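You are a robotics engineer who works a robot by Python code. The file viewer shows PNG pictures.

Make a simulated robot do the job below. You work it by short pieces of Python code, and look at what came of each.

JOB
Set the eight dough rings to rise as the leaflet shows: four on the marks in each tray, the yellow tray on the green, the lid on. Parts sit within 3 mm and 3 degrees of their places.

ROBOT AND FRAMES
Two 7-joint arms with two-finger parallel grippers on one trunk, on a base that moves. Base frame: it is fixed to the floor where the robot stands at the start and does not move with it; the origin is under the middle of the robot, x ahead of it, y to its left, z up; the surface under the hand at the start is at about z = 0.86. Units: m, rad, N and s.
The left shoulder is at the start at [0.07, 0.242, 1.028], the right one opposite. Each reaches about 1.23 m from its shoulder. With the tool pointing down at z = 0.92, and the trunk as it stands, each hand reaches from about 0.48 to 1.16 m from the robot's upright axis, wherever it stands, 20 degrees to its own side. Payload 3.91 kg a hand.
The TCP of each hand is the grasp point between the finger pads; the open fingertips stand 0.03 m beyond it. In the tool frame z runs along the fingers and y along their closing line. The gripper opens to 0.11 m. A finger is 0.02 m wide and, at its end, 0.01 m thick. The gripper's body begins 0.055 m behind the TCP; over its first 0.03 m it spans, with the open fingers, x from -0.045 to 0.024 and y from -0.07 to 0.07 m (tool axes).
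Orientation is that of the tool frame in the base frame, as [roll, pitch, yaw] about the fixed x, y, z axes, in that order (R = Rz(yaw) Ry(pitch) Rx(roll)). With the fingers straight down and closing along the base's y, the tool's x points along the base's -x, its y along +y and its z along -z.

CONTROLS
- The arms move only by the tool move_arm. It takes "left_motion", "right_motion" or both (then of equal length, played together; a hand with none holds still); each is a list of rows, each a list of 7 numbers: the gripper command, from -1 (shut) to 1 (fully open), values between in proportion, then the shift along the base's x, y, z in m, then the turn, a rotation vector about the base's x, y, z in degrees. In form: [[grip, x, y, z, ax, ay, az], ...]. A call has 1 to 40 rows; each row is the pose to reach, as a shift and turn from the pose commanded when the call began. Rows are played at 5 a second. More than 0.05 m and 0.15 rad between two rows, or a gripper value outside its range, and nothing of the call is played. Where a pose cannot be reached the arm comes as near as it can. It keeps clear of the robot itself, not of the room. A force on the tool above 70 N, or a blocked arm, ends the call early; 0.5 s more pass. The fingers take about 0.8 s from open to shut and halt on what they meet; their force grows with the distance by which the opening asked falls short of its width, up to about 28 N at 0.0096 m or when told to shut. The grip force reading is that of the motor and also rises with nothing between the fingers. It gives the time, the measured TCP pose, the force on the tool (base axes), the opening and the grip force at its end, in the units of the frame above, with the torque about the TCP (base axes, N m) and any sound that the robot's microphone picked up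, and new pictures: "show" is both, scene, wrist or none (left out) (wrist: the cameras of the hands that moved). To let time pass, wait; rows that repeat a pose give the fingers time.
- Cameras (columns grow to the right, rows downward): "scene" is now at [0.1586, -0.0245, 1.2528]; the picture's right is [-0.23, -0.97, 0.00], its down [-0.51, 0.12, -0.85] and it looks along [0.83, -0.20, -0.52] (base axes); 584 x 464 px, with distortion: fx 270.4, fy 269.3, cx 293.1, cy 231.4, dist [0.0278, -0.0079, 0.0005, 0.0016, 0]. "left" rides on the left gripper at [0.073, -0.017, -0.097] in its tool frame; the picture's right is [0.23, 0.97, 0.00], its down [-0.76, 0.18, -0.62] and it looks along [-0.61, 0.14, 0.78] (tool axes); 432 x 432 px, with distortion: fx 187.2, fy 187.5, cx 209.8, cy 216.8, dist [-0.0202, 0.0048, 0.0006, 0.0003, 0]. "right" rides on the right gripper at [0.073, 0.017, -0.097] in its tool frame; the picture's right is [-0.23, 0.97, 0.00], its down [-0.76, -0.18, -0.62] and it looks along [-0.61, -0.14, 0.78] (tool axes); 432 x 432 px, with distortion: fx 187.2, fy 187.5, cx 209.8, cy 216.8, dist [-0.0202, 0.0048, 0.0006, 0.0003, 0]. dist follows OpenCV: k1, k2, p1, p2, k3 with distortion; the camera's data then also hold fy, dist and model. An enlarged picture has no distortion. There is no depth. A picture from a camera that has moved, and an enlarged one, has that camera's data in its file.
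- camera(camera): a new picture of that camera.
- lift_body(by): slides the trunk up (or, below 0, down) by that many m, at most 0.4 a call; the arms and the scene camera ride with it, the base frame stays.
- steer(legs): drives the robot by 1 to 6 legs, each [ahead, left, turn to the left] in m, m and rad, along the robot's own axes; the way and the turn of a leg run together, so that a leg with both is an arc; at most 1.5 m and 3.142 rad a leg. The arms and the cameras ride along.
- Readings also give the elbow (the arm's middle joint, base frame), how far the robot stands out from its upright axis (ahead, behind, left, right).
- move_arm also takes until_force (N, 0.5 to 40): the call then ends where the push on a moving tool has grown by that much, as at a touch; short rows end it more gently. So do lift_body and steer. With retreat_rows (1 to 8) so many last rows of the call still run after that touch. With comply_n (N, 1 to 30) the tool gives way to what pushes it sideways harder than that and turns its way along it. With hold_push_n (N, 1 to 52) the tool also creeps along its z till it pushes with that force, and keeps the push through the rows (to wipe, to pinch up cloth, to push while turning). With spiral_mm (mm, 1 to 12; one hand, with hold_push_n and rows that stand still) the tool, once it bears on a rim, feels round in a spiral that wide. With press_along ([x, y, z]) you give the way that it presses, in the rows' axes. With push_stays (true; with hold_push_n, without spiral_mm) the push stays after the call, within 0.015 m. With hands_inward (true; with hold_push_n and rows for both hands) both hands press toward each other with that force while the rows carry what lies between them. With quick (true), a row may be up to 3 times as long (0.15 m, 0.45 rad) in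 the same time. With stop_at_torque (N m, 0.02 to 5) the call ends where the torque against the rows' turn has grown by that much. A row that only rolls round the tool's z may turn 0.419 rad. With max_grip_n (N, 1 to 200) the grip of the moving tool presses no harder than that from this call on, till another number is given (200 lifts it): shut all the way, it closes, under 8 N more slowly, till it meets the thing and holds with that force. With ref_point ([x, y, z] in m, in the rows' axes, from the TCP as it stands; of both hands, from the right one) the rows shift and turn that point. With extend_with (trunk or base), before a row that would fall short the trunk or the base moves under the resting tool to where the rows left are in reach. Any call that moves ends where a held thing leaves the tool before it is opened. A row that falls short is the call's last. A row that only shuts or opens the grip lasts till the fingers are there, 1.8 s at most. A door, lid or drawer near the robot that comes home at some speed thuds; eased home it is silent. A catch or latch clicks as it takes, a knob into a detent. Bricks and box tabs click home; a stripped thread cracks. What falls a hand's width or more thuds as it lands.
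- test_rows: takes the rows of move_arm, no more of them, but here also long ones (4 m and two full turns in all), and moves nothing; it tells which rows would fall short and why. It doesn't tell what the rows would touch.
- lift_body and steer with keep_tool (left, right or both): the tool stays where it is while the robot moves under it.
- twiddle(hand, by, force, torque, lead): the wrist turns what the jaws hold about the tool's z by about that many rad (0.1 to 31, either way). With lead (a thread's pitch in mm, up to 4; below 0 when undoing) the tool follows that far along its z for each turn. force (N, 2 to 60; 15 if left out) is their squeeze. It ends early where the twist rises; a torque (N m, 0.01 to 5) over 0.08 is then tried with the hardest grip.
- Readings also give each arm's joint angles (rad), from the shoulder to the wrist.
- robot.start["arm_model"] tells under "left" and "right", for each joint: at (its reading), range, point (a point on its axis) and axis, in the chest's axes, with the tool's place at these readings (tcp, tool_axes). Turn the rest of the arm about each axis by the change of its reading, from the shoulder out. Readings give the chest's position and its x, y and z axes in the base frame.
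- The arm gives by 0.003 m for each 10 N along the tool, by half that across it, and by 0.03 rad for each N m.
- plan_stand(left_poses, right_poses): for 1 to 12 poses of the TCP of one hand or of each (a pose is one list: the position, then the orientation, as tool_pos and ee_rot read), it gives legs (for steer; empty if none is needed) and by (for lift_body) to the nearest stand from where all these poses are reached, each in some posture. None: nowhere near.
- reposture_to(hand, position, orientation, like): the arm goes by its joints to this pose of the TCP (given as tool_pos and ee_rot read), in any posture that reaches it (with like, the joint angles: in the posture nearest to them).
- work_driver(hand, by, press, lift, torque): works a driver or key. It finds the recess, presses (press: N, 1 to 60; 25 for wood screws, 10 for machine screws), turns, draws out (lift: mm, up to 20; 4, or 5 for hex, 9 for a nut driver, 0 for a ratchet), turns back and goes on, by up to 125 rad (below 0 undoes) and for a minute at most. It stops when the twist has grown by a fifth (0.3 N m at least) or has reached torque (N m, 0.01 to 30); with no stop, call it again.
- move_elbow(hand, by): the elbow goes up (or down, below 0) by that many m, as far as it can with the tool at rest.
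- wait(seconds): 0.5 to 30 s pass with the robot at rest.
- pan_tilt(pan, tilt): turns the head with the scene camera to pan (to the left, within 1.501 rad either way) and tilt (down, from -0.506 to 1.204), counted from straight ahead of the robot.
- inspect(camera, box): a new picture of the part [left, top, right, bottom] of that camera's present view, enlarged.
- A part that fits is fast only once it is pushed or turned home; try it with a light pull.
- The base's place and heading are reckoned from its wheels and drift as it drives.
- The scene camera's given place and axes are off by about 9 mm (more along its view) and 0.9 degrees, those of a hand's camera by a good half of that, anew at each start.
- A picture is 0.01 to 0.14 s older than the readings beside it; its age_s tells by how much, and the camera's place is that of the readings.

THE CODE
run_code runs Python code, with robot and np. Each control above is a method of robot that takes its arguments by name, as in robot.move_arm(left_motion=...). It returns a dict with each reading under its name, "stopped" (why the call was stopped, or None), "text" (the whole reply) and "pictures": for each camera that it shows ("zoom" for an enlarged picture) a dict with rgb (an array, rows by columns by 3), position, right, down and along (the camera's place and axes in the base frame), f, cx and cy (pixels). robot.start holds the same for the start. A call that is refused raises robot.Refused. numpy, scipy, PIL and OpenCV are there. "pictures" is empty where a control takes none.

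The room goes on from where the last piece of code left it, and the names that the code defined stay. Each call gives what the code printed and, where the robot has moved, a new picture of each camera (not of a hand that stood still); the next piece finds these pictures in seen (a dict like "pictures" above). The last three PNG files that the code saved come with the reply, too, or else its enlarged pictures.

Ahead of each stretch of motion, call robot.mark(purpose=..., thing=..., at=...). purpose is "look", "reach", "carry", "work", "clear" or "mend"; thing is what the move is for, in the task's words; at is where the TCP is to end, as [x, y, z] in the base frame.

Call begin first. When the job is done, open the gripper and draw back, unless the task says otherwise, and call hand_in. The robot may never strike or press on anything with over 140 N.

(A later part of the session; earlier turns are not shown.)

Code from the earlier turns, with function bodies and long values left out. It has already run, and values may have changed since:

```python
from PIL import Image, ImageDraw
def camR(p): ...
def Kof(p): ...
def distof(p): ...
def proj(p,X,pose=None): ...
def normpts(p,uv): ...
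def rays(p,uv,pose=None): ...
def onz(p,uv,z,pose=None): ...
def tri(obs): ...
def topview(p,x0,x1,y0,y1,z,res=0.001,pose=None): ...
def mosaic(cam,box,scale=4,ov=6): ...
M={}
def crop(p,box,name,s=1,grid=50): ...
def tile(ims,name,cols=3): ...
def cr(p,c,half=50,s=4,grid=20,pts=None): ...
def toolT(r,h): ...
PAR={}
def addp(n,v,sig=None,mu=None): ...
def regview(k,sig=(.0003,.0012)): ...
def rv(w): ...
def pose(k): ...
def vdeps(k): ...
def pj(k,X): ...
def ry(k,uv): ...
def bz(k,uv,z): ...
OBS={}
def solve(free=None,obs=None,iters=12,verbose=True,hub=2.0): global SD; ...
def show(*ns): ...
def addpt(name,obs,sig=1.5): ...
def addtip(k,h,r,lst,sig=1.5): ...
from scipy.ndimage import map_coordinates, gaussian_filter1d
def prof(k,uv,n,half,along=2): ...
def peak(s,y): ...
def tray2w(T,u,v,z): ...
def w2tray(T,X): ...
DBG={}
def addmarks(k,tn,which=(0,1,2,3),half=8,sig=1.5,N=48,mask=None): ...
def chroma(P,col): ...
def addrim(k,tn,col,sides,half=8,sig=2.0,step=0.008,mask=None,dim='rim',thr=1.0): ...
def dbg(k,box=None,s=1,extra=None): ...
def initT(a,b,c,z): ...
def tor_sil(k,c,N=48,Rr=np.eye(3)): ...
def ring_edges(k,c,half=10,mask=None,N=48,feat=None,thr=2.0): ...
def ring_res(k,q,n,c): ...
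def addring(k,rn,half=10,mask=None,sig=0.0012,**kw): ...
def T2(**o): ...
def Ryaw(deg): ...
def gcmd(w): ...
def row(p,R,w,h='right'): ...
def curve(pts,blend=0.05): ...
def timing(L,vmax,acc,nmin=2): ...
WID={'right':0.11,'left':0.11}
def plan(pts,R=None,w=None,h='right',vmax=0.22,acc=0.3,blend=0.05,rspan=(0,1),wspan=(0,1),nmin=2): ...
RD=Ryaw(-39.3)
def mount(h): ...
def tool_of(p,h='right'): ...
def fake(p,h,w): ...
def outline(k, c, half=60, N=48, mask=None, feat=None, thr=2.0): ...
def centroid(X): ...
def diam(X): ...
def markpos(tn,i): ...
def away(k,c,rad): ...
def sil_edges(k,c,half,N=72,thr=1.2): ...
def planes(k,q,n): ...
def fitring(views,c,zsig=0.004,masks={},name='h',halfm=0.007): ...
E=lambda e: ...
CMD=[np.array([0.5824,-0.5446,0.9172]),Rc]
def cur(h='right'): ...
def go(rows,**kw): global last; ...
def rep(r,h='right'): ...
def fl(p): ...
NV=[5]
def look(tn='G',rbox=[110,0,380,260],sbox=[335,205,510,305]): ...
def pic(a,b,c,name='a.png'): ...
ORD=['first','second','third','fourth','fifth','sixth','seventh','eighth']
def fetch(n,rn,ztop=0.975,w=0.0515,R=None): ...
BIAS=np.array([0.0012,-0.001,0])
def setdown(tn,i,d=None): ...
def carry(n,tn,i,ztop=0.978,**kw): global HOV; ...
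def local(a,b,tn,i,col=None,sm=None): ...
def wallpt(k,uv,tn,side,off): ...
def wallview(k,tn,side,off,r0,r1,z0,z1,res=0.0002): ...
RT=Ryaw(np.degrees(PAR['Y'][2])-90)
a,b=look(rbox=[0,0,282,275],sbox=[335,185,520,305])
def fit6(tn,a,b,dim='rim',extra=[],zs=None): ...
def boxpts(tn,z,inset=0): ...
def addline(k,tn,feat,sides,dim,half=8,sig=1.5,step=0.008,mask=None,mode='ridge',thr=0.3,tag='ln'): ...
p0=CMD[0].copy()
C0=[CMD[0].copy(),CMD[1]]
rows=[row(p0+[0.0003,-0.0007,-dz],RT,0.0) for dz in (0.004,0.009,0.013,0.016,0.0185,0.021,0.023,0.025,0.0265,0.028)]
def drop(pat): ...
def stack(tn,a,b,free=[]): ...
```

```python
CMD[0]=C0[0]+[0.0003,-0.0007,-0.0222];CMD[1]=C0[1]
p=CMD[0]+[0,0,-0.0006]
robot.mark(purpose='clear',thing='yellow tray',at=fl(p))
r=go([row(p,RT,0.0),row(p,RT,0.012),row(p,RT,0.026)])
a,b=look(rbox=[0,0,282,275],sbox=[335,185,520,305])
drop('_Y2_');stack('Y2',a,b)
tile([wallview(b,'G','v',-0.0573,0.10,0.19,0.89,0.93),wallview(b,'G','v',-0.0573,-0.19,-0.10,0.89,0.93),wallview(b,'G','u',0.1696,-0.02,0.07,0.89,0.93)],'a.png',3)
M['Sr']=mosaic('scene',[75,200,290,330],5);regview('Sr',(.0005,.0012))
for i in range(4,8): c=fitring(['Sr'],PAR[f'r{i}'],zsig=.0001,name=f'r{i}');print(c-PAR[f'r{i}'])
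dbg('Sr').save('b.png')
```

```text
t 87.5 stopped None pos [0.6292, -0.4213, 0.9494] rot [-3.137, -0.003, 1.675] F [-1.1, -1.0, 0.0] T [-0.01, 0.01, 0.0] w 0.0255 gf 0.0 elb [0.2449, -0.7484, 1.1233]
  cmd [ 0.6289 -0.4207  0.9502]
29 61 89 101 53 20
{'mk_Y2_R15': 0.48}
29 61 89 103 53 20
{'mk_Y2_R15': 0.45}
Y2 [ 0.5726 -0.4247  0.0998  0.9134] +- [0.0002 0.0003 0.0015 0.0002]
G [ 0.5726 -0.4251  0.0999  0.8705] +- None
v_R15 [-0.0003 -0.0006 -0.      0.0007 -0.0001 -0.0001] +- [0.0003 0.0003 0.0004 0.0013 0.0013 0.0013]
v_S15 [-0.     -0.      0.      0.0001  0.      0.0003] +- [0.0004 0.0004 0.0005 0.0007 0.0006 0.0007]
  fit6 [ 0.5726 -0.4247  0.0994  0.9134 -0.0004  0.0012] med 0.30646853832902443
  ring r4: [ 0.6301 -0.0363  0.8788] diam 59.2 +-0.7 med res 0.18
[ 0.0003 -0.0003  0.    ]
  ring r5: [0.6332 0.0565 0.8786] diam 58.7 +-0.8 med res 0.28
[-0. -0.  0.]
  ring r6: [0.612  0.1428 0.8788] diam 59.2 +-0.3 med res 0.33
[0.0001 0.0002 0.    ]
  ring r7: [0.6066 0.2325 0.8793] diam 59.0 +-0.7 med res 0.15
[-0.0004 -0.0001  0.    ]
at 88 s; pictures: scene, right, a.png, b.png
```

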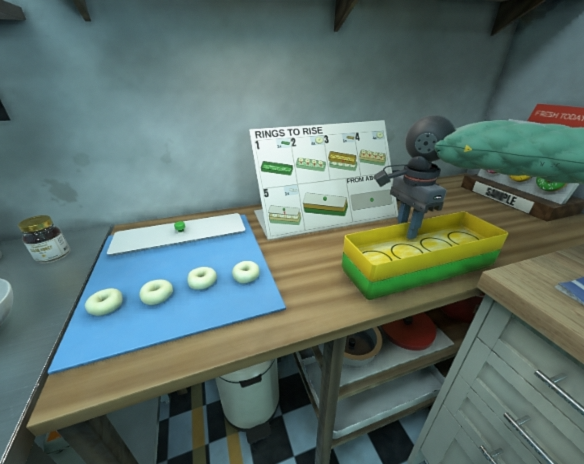

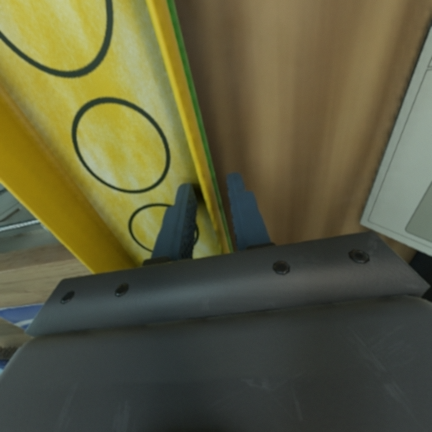

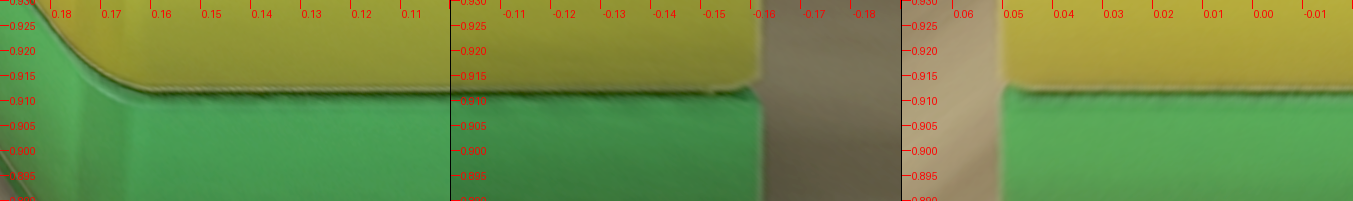

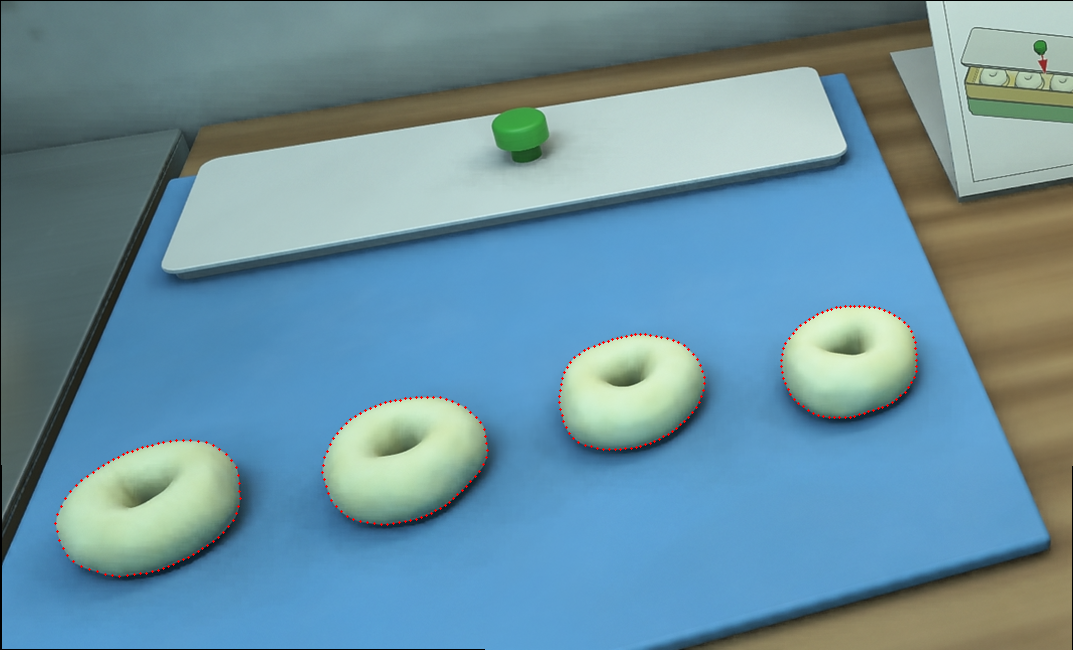

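```python
M['Sz1']=mosaic('scene',[335,235,432,312],6);regview('Sz1');PAR['v_Sz1']=PAR['v_S15'].copy()
M['Sz2']=mosaic('scene',[425,205,522,282],6);regview('Sz2');PAR['v_Sz2']=PAR['v_S15'].copy()
M['Sz3']=mosaic('scene',[280,165,377,242],6);regview('Sz3')
G=PAR['G']
def gam(im,g=0.7): return Image.fromarray((255*(np.array(im)/255.)**g).astype(np.uint8))
ims=[cr(M['Sz1'],pj('Sz1',tray2w(G,.167,-.055,.911))[0],40,6),cr(M['Sz1'],pj('Sz1',tray2w(G,.1696,.05,.911))[0],40,6),cr(M['Sz2'],pj('Sz2',tray2w(G,-.16,-.057,.911))[0],40,6)]
tile([gam(i) for i in ims],'a.png',3)
crop(M['Sz3'],(120,140,440,330),'b.png',4,20)
```

```text
at 88 s; pictures: a.png, b.png
```

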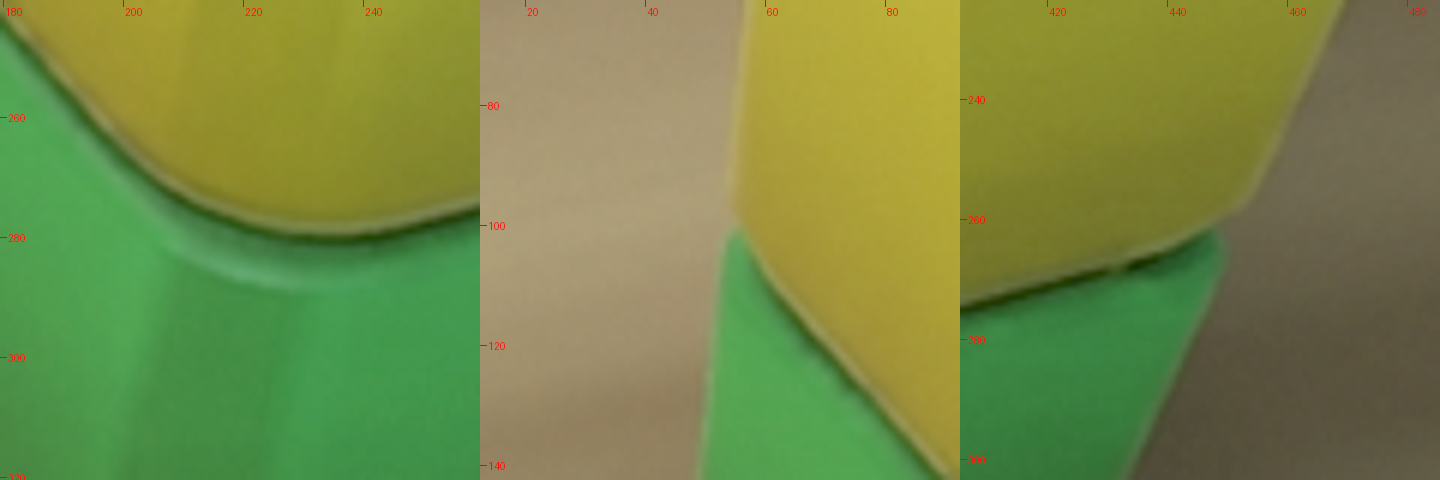

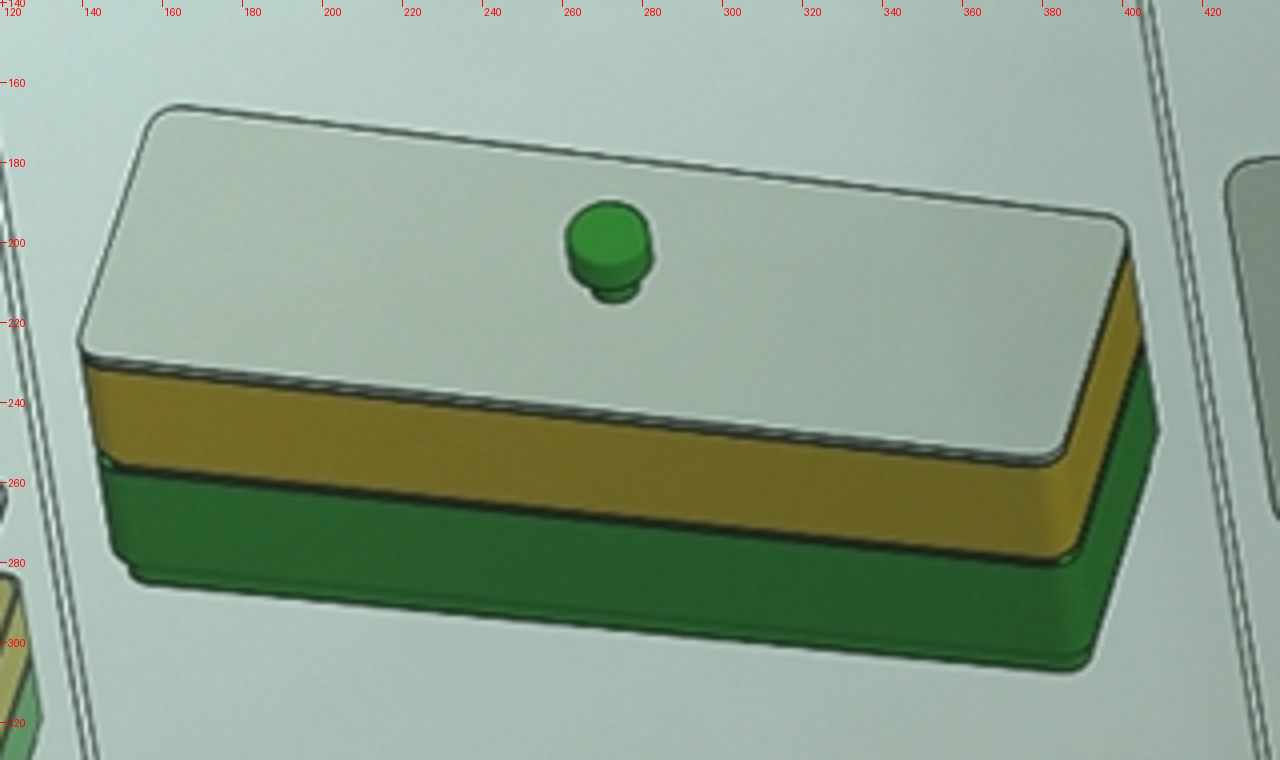

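```python
SB=[335,185,520,305]
def look(tn='G',rbox=[110,0,380,260],sbox=SB):
    NV[0]+=1;a,b=f'R{NV[0]}',f'S{NV[0]}'
    M[a]=mosaic('right',rbox,3);regview(a,(.0006,.0015));M[b]=mosaic('scene',sbox,5);regview(b,(.0005,.0012))
    return a,b
def local(a,b,tn,i,col=None,sm=None):
    col=col or tn[0];Rt,tt=tool_of(M[a]);hc=tt+Rt@[0,0,0.026]
    for hf in (14,10):
        n=(addmarks(a,tn,range(i,min(4,i+2)),half=hf,sig=3,N=72),addrim(a,tn,col,['-v','+v'],hf,sig=4,step=.004,mask=lambda q:(q[:,1]<560)|(q[:,0]<90)),addmarks(b,tn,range(i+1,4),half=hf),addrim(b,tn,col,['+v','-u'],hf,mask=away(b,hc,0.075)),addline(b,'G',lambda P:P[...,0],['-v','+u'],'stepl',6))
        solve(free=['v_'+a,'v_'+b],verbose=False)
    print('  n',n,PAR['v_'+a],PAR['v_'+b],'tool',tt)
    return Rt,tt,hc
def notwall(k,tn):
    def f(q):
        u,v=w2tray(PAR[tn],bz(k,q,PAR[tn][3]+PAR['rim'][2]));return (v>-0.051)&(u<0.163)
    return f
def fetch(n,rn,ztop=1.015,w=0.0508):
    p0,_=cur();t=np.r_[PAR[rn][:2],0.900]
    rows=plan([[p0[0],p0[1],ztop],[t[0],t[1],ztop-0.01],t],RD,0.076,vmax=0.22,acc=0.2,blend=[0.035,0.06],wspan=(0.2,0.5) if WID['right']<.06 else (.2,.21),rspan=(.15,.8))
    rows+=[row(t,RD,0.063),row(t,RD,w)]
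    robot.mark(purpose='reach',thing=ORD[n]+' dough ring',at=fl(t))
    return go(rows,max_grip_n=4)
def carry(n,tn,i,ztop=1.02):
    global HOV
    m=markpos(tn,i);p0,_=cur();t=m+BIAS+[0,0,0.046]
    robot.mark(purpose='carry',thing=f'{ORD[n]} dough ring to its mark in the yellow tray',at=fl(t-[0,0,0.009]))
    r=go(plan([[p0[0],p0[1],ztop],[t[0],t[1],ztop],t],RD,vmax=0.24,acc=0.25,blend=0.06))
    a,b=look();Rt,tt,hc=local(a,b,tn,i)
    c=fitring([a,b],hc,masks={b:notwall(b,tn)});print('in tool',(c-tt)@Rt,'to go',m+[0,0,0.0115]-c);pic(a,b,c)
    HOV=m+[0,0,0.0115]-c
def setdown(tn,i,d=None):
    d=HOV if d is None else np.array(d);w=WID['right'];p0=CMD[0];p=p0+d+[0,0,-0.0015]
    rows=[row(p0+(p-p0)*[.7,.7,.3],RD,w),row(p0+(p-p0)*[1,1,.75],RD,w),row(p,RD,w),row(p,RD,0.06),row(p,RD,0.07)]
    r=go(rows)
    a,b=look();local(a,b,tn,i)
    m=markpos(tn,i)+[0,0,0.012];c=fitring([a],m,zsig=.0001);print('off',c-m);c=fitring([a,b],m,masks={b:notwall(b,tn)});print('off',c-m);pic(a,b,c)
import inspect as _i
_old=sil_edges
def sil_edges(k,c,half,N=72,thr=1.2,ch=2):
    uv,n=tor_sil(k,c,N);c2=pj(k,c)[0]
    d=uv-c2;th=np.arctan2(d[:,1],d[:,0]);A=np.linspace(-np.pi,np.pi,N,endpoint=False)
    n=np.c_[np.cos(A),np.sin(A)];uv=c2+n*np.interp(A,th,np.hypot(*d.T),period=2*np.pi)[:,None]
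    s,P=prof(k,uv,n,half);F=np.sqrt(P+5)*20;g=-gaussian_filter1d(F,2,axis=1,order=1)
    inner=np.roll(P,7,axis=1);dough=(inner[...,2]>0.5*inner[...,0])&(inner[...,0]>0.75*inner[...,2])
    y=np.sqrt(np.clip(np.maximum(g[...,2],g[...,0]*0.6)*np.where(dough,1,0.15),0,None))
    Y=np.vstack([y,y,y]);pen=0.02*(s[:,None]-s[None,:])**2;D=Y[0];B=[]
    for j in range(1,len(Y)):
        E_=D[None,:]-pen;B.append(E_.argmax(1));D=E_.max(1)+Y[j]
    i=[D.argmax()]
    for b in B[::-1]: i.append(b[i[-1]])
    i=np.array(i[::-1])[N:2*N];q=uv+n*s[i][:,None]
    tg=np.roll(q,-2,0)-np.roll(q,2,0);nn=np.c_[tg[:,1],-tg[:,0]];nn/=np.linalg.norm(nn,axis=1,keepdims=True)
    ok=y[np.arange(N),i]**2>thr
    return q[ok],nn[ok]
BIAS=np.array([0.0014,-0.0007,0])
r=fetch(4,'r4')
assert r['stopped'] is None
carry(4,'Y2',0)
```

```text
t 93.9 stopped None pos [0.6309, -0.0358, 0.9013] rot [-3.139, -0.003, 2.455] F [-1.0, 1.2, 0.7] T [0.02, 0.03, 0.0] w 0.0495 gf 0.7 elb [0.5049, -0.5149, 1.1958]
  cmd [ 0.6299 -0.036   0.9   ]
t 98.8 stopped None pos [0.5858, -0.5424, 0.9595] rot [-3.138, -0.001, 2.454] F [-0.1, -0.4, 0.0] T [-0.01, 0.0, -0.01] w 0.0497 gf 0.4 elb [0.1496, -0.778, 1.0614]
  cmd [ 0.5859 -0.5445  0.9594]
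  n (92, 34, 76, 33, 61) [ 0.0002 -0.0004  0.0005 -0.0001  0.0003 -0.0006] [-0.     -0.      0.      0.0001  0.0001  0.0003] tool [ 0.584  -0.5428  0.96  ]
  ring h: [ 0.5841 -0.5435  0.9338] diam 57.5 +-5.6 med res 0.30
in tool [-0.0007 -0.0004  0.0262] to go [ 0.0004 -0.0003 -0.0089]
at 99 s; pictures: scene, right, a.png
```

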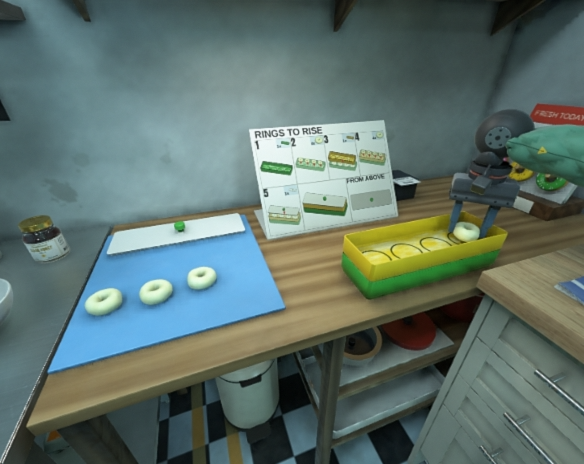

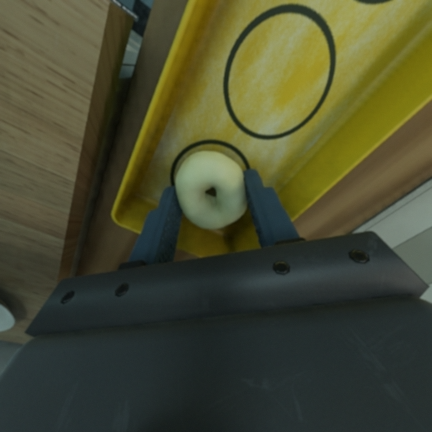

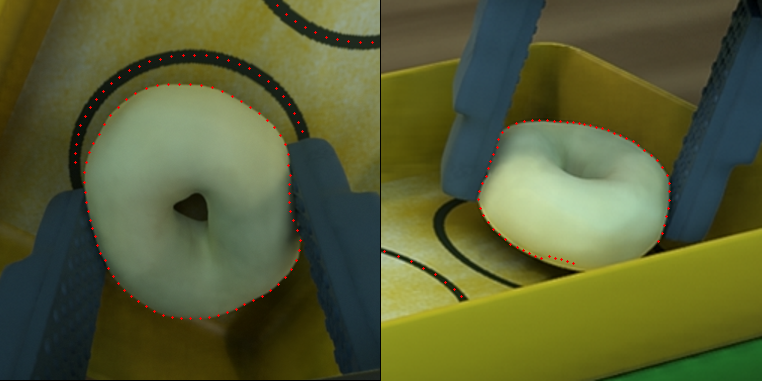

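```python
setdown('Y2',0,[0.0,-0.0002,-0.0086])
```

```text
t 100.4 stopped None pos [0.587, -0.5439, 0.9492] rot [-3.138, -0.004, 2.456] F [0.6, 0.3, -0.4] T [0.04, 0.01, 0.0] w 0.0705 gf 0.1 elb [0.1473, -0.781, 1.061]
  cmd [ 0.5859 -0.5447  0.9493]
  n (94, 27, 75, 34, 61) [ 0.0003  0.0001  0.0004 -0.0006  0.0003 -0.0005] [-0.0001 -0.0001  0.      0.0002 -0.0001  0.0003] tool [ 0.5844 -0.5427  0.9501]
  ring h: [ 0.5846 -0.5439  0.9254] diam 59.3 +-3.2 med res 0.38
off [ 0.0001 -0.0001  0.    ]
  ring h: [ 0.5846 -0.5436  0.926 ] diam 59.0 +-3.1 med res 0.34
off [0.0001 0.0003 0.0006]
at 100 s; pictures: scene, right, a.png
```

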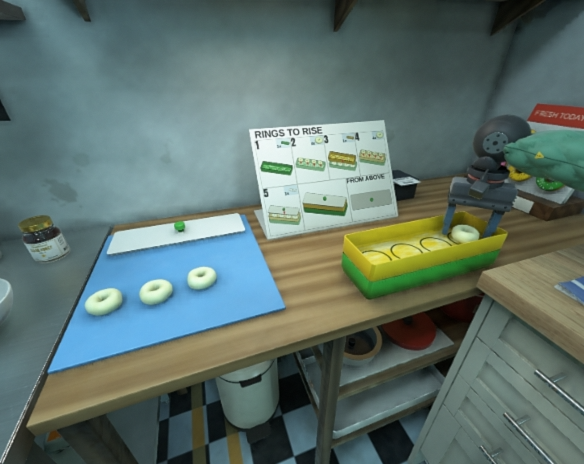

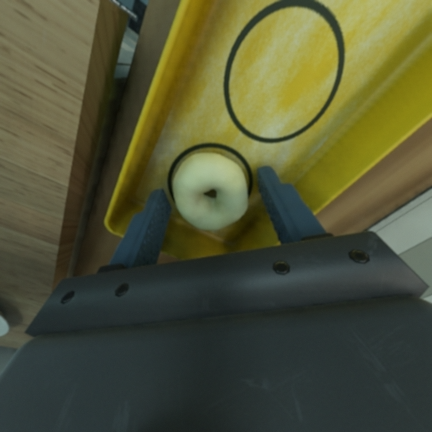

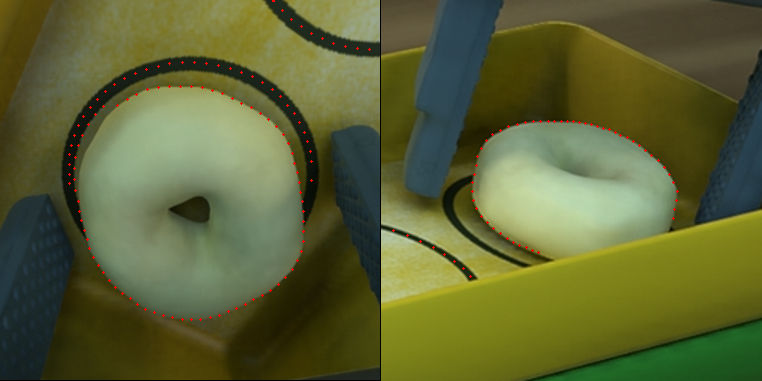

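```python
r=fetch(5,'r5',w=0.051)
assert r['stopped'] is None
carry(5,'Y2',1)
```

```text
t 108.0 stopped None pos [0.6332, 0.0564, 0.8996] rot [-3.136, 0.0, 2.455] F [-0.1, 0.7, 0.2] T [0.04, -0.03, 0.01] w 0.0497 gf 0.9 elb [0.5464, -0.4271, 1.2091]
  cmd [0.6332 0.0565 0.9   ]
t 112.8 stopped None pos [0.5781, -0.4652, 0.9587] rot [-3.139, 0.001, 2.456] F [0.3, -1.0, -0.1] T [-0.03, -0.01, -0.02] w 0.0496 gf 0.5 elb [0.1819, -0.7686, 1.0806]
  cmd [ 0.5779 -0.4651  0.9594]
  n (93, 35, 49, 41, 61) [-0.0011  0.0014 -0.     -0.001  -0.0001 -0.0017] [ 0.0001 -0.0001  0.0001  0.0001 -0.0001  0.0005] tool [ 0.5771 -0.4632  0.9578]
  ring h: [ 0.5769 -0.465   0.9317] diam 57.9 +-5.0 med res 0.43
in tool [-0.001  -0.0014  0.0261] to go [-0.0004  0.0006 -0.0068]
at 113 s; pictures: scene, right, a.png
```

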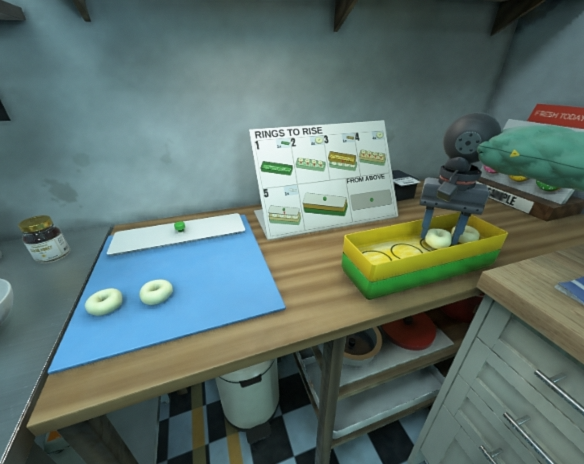

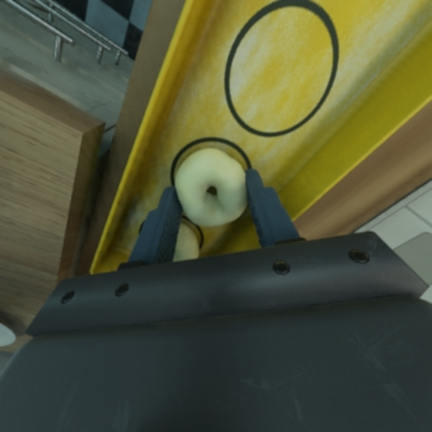

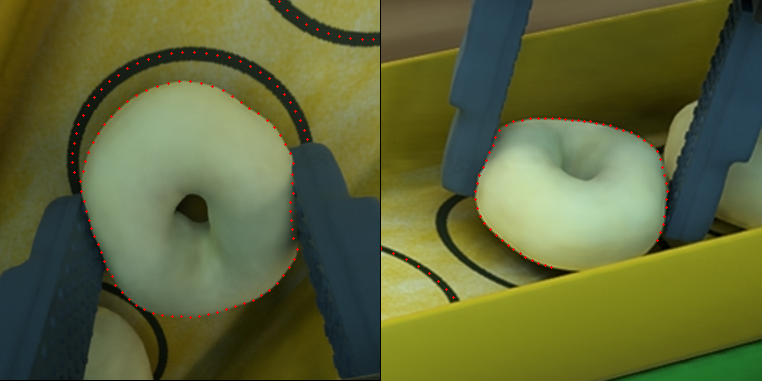

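```python
setdown('Y2',1,[-0.0005,0.0003,-0.007])
```

```text
t 114.5 stopped None pos [0.5774, -0.4649, 0.9507] rot [-3.138, -0.004, 2.454] F [-0.2, -0.6, -0.2] T [0.03, 0.01, -0.02] w 0.0699 gf 0.0 elb [0.1823, -0.7707, 1.0811]
  cmd [ 0.5774 -0.4648  0.9509]
  n (90, 28, 49, 37, 61) [-0.0007 -0.0002  0.0008 -0.0004 -0.     -0.0022] [-0.     -0.      0.0001  0.0001 -0.      0.0004] tool [ 0.577  -0.4633  0.9514]
  ring h: [ 0.5768 -0.4647  0.9254] diam 58.1 +-2.4 med res 0.32
off [ 0.0003 -0.0003  0.    ]
  ring h: [ 0.5766 -0.4646  0.9257] diam 57.9 +-2.1 med res 0.37
off [ 0.0001 -0.0002  0.0004]
at 115 s; pictures: scene, right, a.png
```

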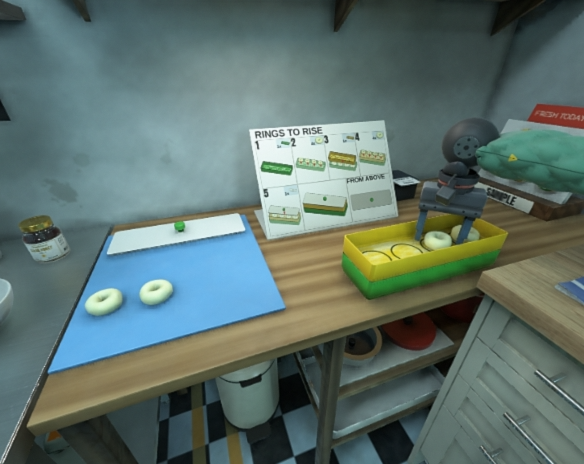

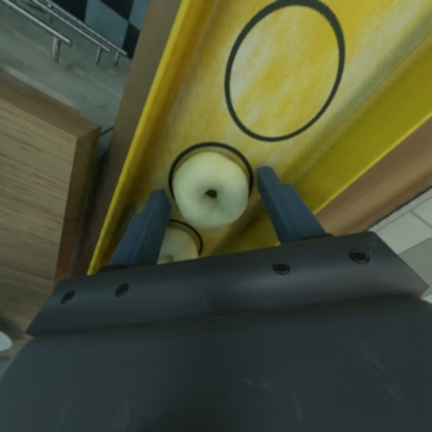

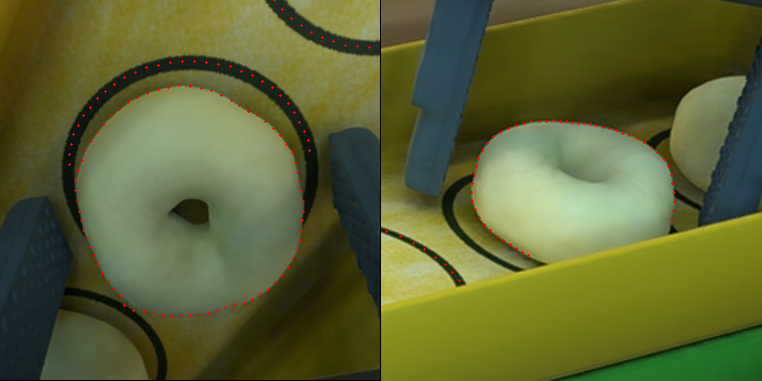

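```python
BIAS=np.array([0.0011,-0.0005,0])
r=fetch(6,'r6',w=0.051)
assert r['stopped'] is None
carry(6,'Y2',2)
```

```text
t 122.2 stopped None pos [0.6129, 0.1436, 0.9008] rot [-3.137, 0.001, 2.453] F [-0.4, 1.2, -0.4] T [-0.03, 0.0, 0.01] w 0.0509 gf 0.4 elb [0.5634, -0.3412, 1.22]
  cmd [0.6119 0.1427 0.9   ]
t 127.0 stopped None pos [0.5708, -0.3848, 0.9589] rot [-3.138, -0.003, 2.454] F [0.2, 0.6, -0.6] T [-0.01, -0.01, 0.01] w 0.051 gf 0.5 elb [0.2317, -0.7553, 1.1047]
  cmd [ 0.5697 -0.3855  0.9594]
  n (88, 34, 19, 35, 61) [-0.0011  0.0006  0.0011 -0.0009 -0.0011 -0.0007] [ 0.0001 -0.0001  0.0001  0.     -0.      0.0006] tool [ 0.5698 -0.3831  0.9597]
  ring h: [ 0.5689 -0.3847  0.932 ] diam 57.9 +-3.5 med res 0.56
in tool [-0.0004 -0.0018  0.0277] to go [-0.0003 -0.0003 -0.0072]
at 127 s; pictures: scene, right, a.png
```

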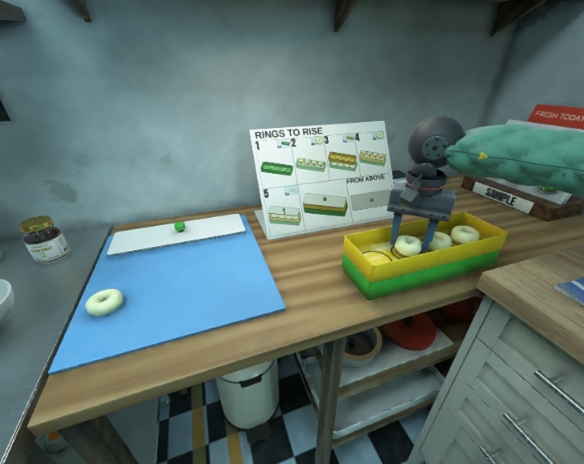

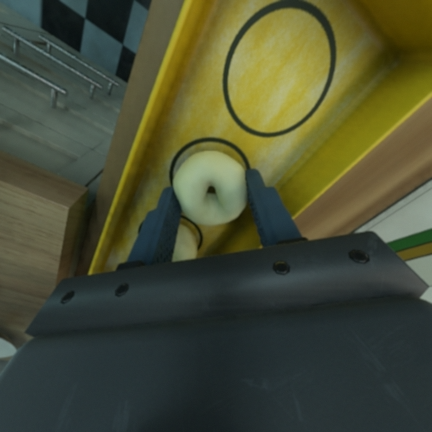

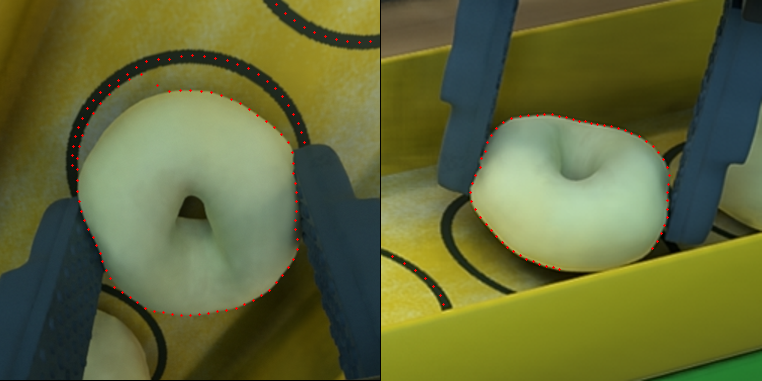

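```python
setdown('Y2',2,[-0.0009,-0.0001,-0.007])
```

```text
t 128.6 stopped None pos [0.5695, -0.385, 0.9508] rot [-3.138, -0.004, 2.454] F [-0.2, -0.5, -0.2] T [-0.01, -0.03, 0.0] w 0.07 gf 0.1 elb [0.2277, -0.7576, 1.1073]
  cmd [ 0.5688 -0.3856  0.9509]
  n (85, 27, 19, 36, 61) [-0.0012 -0.0008 -0.0003  0.0007 -0.0005 -0.0016] [ 0.     -0.0001  0.0001  0.0001 -0.0002  0.0005] tool [ 0.5698 -0.3844  0.9506]
  ring h: [ 0.5676 -0.3848  0.9254] diam 58.9 +-1.9 med res 0.44
off [-0.001   0.0003  0.    ]
  ring h: [ 0.5677 -0.3847  0.9253] diam 58.7 +-1.5 med res 0.39
off [-0.0009  0.0004 -0.0001]
at 129 s; pictures: scene, right, a.png
```

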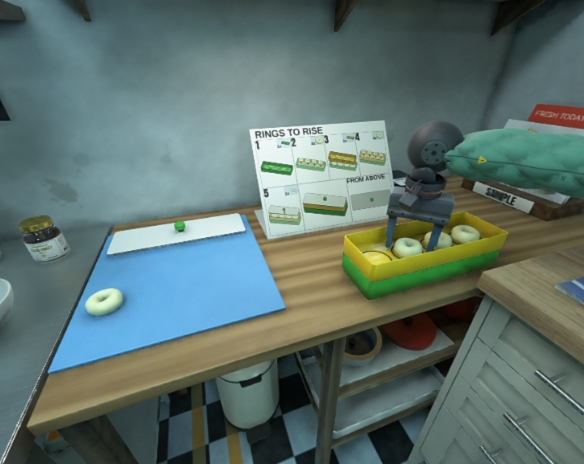

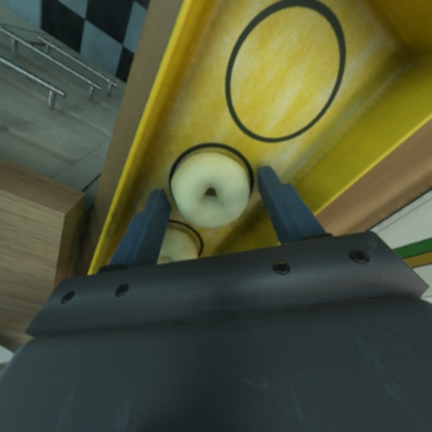

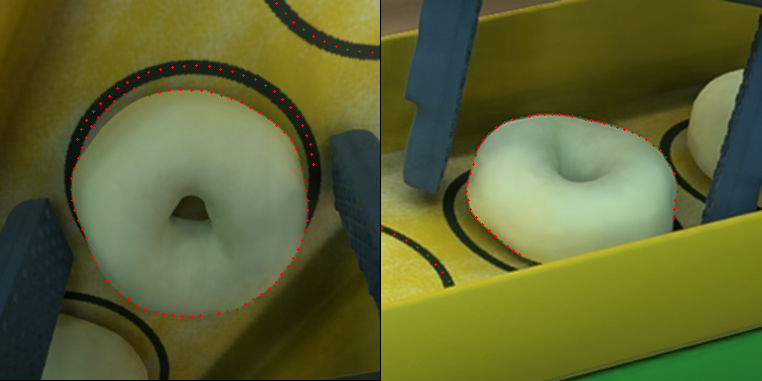

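```python
r=fetch(7,'r7',w=0.0508)
assert r['stopped'] is None
carry(7,'Y2',3)
```

```text
t 136.7 stopped None pos [0.6073, 0.2326, 0.8999] rot [-3.141, -0.005, 2.456] F [0.1, -0.2, 0.0] T [-0.03, 0.0, -0.02] w 0.0493 gf 0.8 elb [0.5754, -0.258, 1.2187]
  cmd [0.607  0.2327 0.9   ]
t 141.7 stopped None pos [0.5614, -0.3069, 0.9592] rot [-3.138, -0.003, 2.454] F [0.4, 0.0, -0.7] T [0.03, 0.0, 0.01] w 0.0493 gf 0.2 elb [0.2843, -0.7294, 1.1383]
  cmd [ 0.5617 -0.3062  0.9594]
  n (33, 18, 0, 40, 61) [-0.0009  0.0011  0.0001 -0.0012 -0.0008 -0.0001] [ 0.0001 -0.0001  0.0002  0.     -0.0001  0.0005] tool [ 0.5609 -0.3039  0.9583]
  ring h: [ 0.5614 -0.3054  0.9333] diam 57.8 +-4.9 med res 0.51
in tool [-0.0013 -0.0008  0.025 ] to go [-0.0007 -0.0003 -0.0084]
at 142 s; pictures: scene, right, a.png
```

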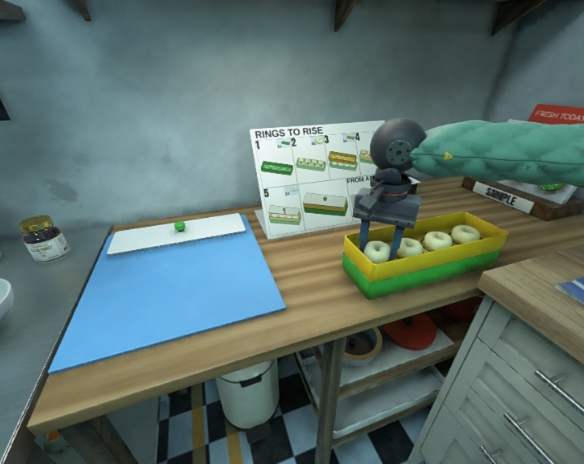

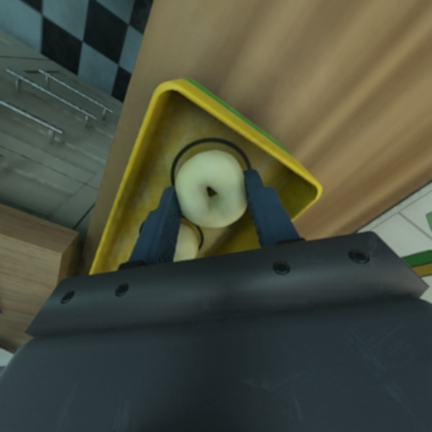

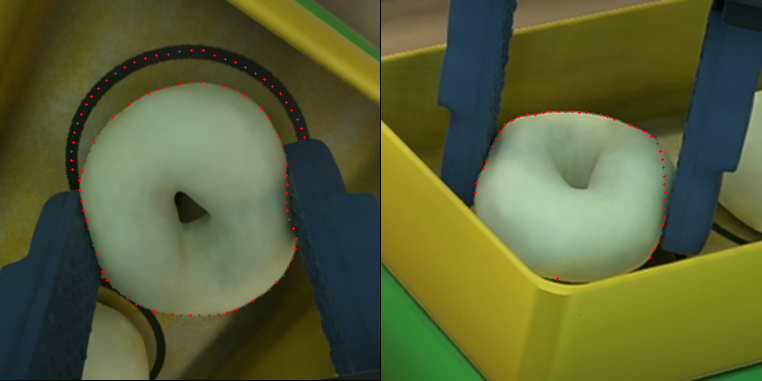

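```python
setdown('Y2',3,[-0.0008,-0.0003,-0.0082])
b=f'S{NV[0]}'
for i in range(2):
    m=markpos('Y2',i)+[0,0,0.0123];c=fitring([b],m,zsig=.0001,masks={b:notwall(b,'Y2')},name=f'y{i}');print(c-m)
Image.fromarray(M[b]['rgb']).save('b.png')
print(addrim('Ry','Ld','W',['+v','-v'],14,dim='lid',step=.004,sig=3,mask=lambda q:q[:,1]<520),addrim('Sr','Ld','W',['+v','+u','-u'],8,dim='lid',mask=lambda q:np.abs(q[:,0]-520)>35))
solve(free=['Ld','lid','v_Ry'],obs=[k for k in OBS if '_Ld_' in k]);show('Ld','lid','v_Ry')
L=PAR['Ld'];th=np.linspace(0,2*np.pi,24,endpoint=False)
K=np.vstack([np.c_[L[0]+.0125*np.cos(th),L[1]+.0125*np.sin(th),th*0+z] for z in (0.899,0.889)])
tile([cr(M['Ry'],pj('Ry',K).mean(0),100,2,20,pj('Ry',K)),cr(M['Sr'],pj('Sr',K).mean(0),40,5,20,pj('Sr',K))],'c.png',2)
```

```text
t 143.0 stopped None pos [0.5614, -0.3057, 0.9509] rot [-3.136, -0.003, 2.454] F [-0.1, -0.1, 0.5] T [-0.03, 0.03, 0.01] w 0.0707 gf 0.1 elb [0.2868, -0.7276, 1.1335]
  cmd [ 0.5609 -0.3065  0.9497]
  n (38, 14, 0, 40, 61) [ 0.0005 -0.0002 -0.0002  0.0002  0.0005  0.    ] [ 0.     -0.0001  0.0001  0.     -0.0002  0.0004] tool [ 0.5602 -0.3054  0.9497]
  ring h: [ 0.5611 -0.306   0.9254] diam 59.0 +-2.3 med res 0.31
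off [ 0.0004 -0.0004  0.    ]
  ring h: [ 0.5611 -0.3061  0.9252] diam 58.9 +-2.4 med res 0.33
off [ 0.0005 -0.0005 -0.0001]
  ring y0: [ 0.5858 -0.5437  0.9257] diam 58.0 +-2.2 med res 0.15
[0.0013 0.0001 0.    ]
  ring y1: [ 0.578  -0.4652  0.9257] diam 56.4 +-3.0 med res 0.11
[ 0.0015 -0.0007  0.    ]
40 78
{'rim_Ld_L0': 0.22, 'rim_Ld_S0': 0.11, 'rim_Ld_R0': 0.22, 'rim_Ld_Ry': 0.1, 'rim_Ld_Sr': 0.08}
Ld [0.8556 0.1217 0.1009 0.8771] +- [0.0004 0.0002 0.0021 0.0003]
lid [0.1697 0.0574 0.    ] +- [0.0002 0.0003 0.    ]
v_Ry [ 0.0002  0.0001 -0.0002  0.0001  0.0001  0.0003] +- [0.0005 0.0006 0.0005 0.0015 0.0014 0.0014]
at 143 s; pictures: scene, right, a.png, b.png, c.png
```

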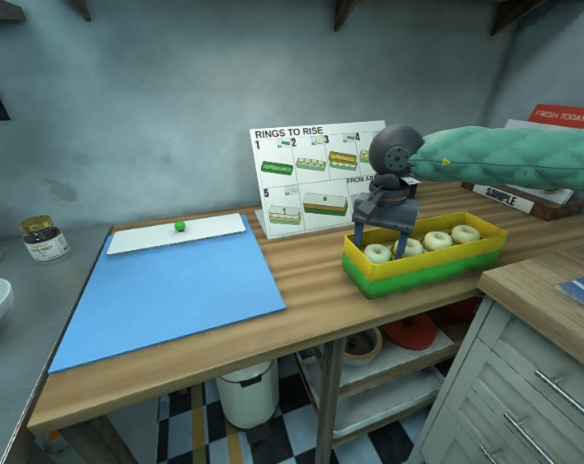

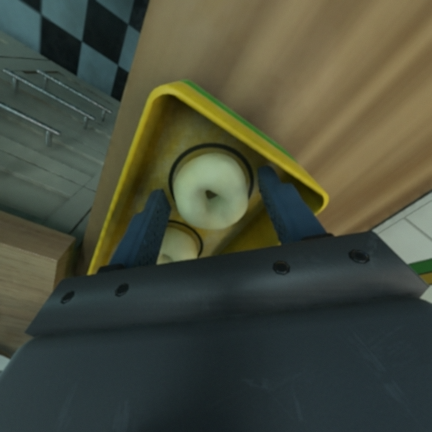

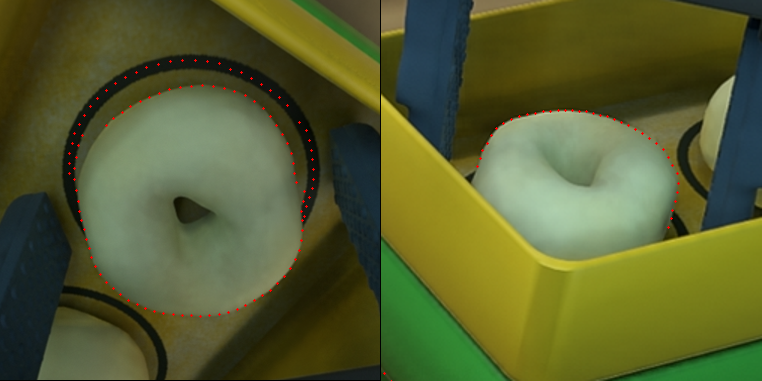

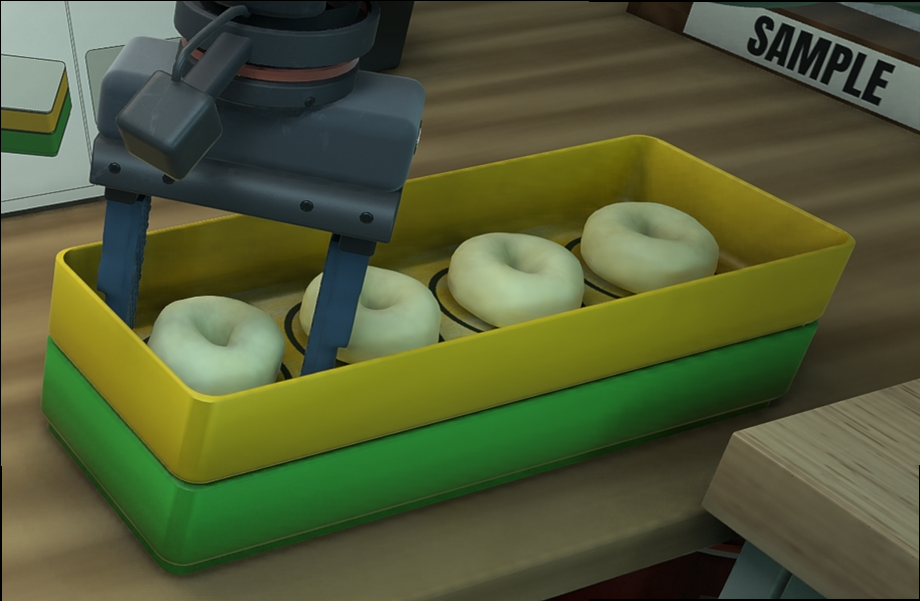

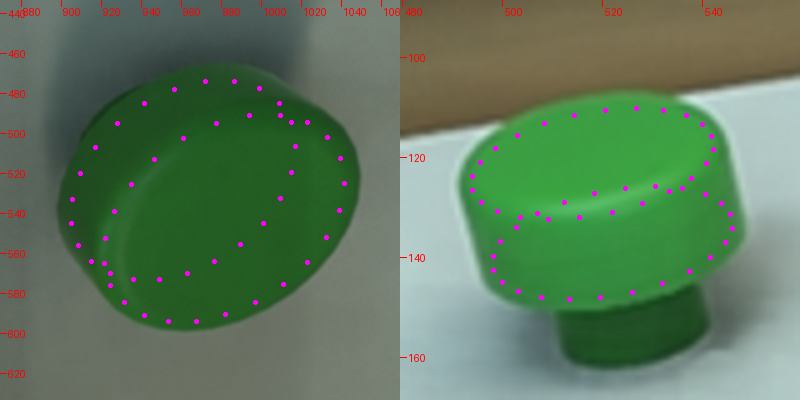

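```python
RL=Ryaw(np.degrees(PAR['Y2'][2]))
t=np.r_[PAR['Ld'][:2],0.912];p0,_=cur()
rows=plan([[p0[0],p0[1],1.015],[t[0],t[1],1.0],t],RL,0.05,vmax=0.22,acc=0.2,blend=[0.035,0.05],wspan=(0.2,0.6),rspan=(.14,.82))
rows+=[row(t,RL,0.034),row(t,RL,0.0)]
print(len(rows),robot.test_rows(right_motion=rows+[row([.66,.1,1.03],RL,0),row([.5726,-.4247,1.03],RL,0),row([.5726,-.4247,.99],RL,0)])['text'])
robot.mark(purpose='reach',thing='lid',at=fl(t))
r=go(rows,max_grip_n=200)
```

```text
23 every row is in reach
t 149.0 stopped None pos [0.8565, 0.1216, 0.9128] rot [-3.138, -0.004, -3.043] F [0.5, -0.1, 0.5] T [0.07, -0.01, 0.0] w 0.0268 gf 28.5 elb [0.5954, -0.3135, 1.146]
  cmd [0.8556 0.1217 0.912 ]
at 149 s; pictures: scene, right
```

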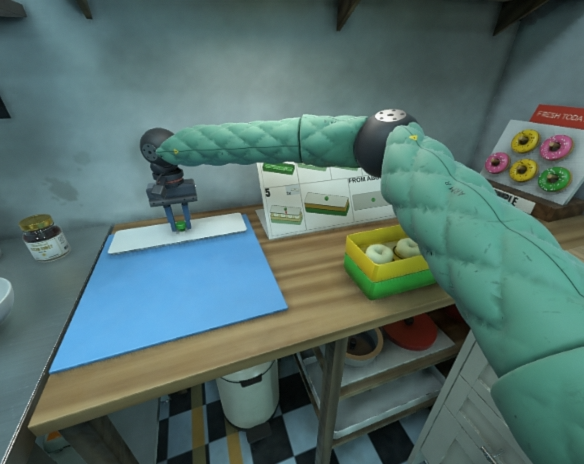

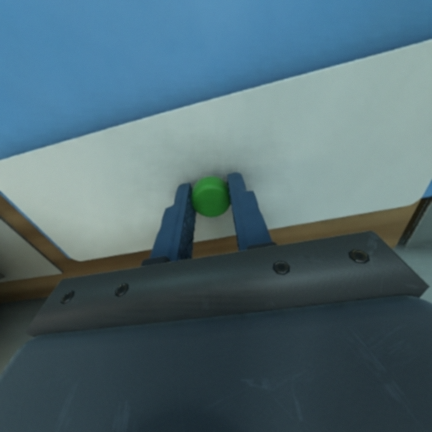

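```python
p0,_=cur();t=np.r_[PAR['Y2'][:2]+[0.0008,-0.0005],1.008]
rows=plan([[p0[0],p0[1],0.975],[0.645,0.09,1.03],[t[0],t[1],1.035],t],RL,vmax=0.17,acc=0.13,blend=[0.03,0.10,0.03])
P=np.array(rows)[:,1:4]+p0;cor=P[:,:2]+tray2w([0,0,0.1],-.17,.0574,0)[0,:2]
print(len(rows),cor[cor[:,1]<-0.075][:,0].max(),P[(cor[:,1]<-0.24)][:,2],robot.test_rows(right_motion=rows)['text'])
robot.mark(purpose='carry',thing='lid onto the yellow tray',at=fl([t[0],t[1],0.991]))
r=go(rows)
a,b=look(rbox=[0,10,432,275])
dbg(a,s=0.8).save('a.png');dbg(b).save('b.png')
```

```text
30 0.7411321567553694 [1.0317 1.032  1.0324 1.0327 1.033  1.0333 1.0337 1.034  1.0343 1.0346 1.0344 1.0296 1.0182 1.0106 1.008 ] every row is in reach
t 156.1 stopped None pos [0.5734, -0.4244, 1.0081] rot [-3.14, -0.002, -3.041] F [-0.2, -0.4, -1.4] T [0.0, 0.02, 0.02] w 0.0268 gf 27.9 elb [0.2141, -0.7616, 1.093]
  cmd [ 0.5734 -0.4252  1.008 ]
at 156 s; pictures: scene, right, a.png, b.png
```

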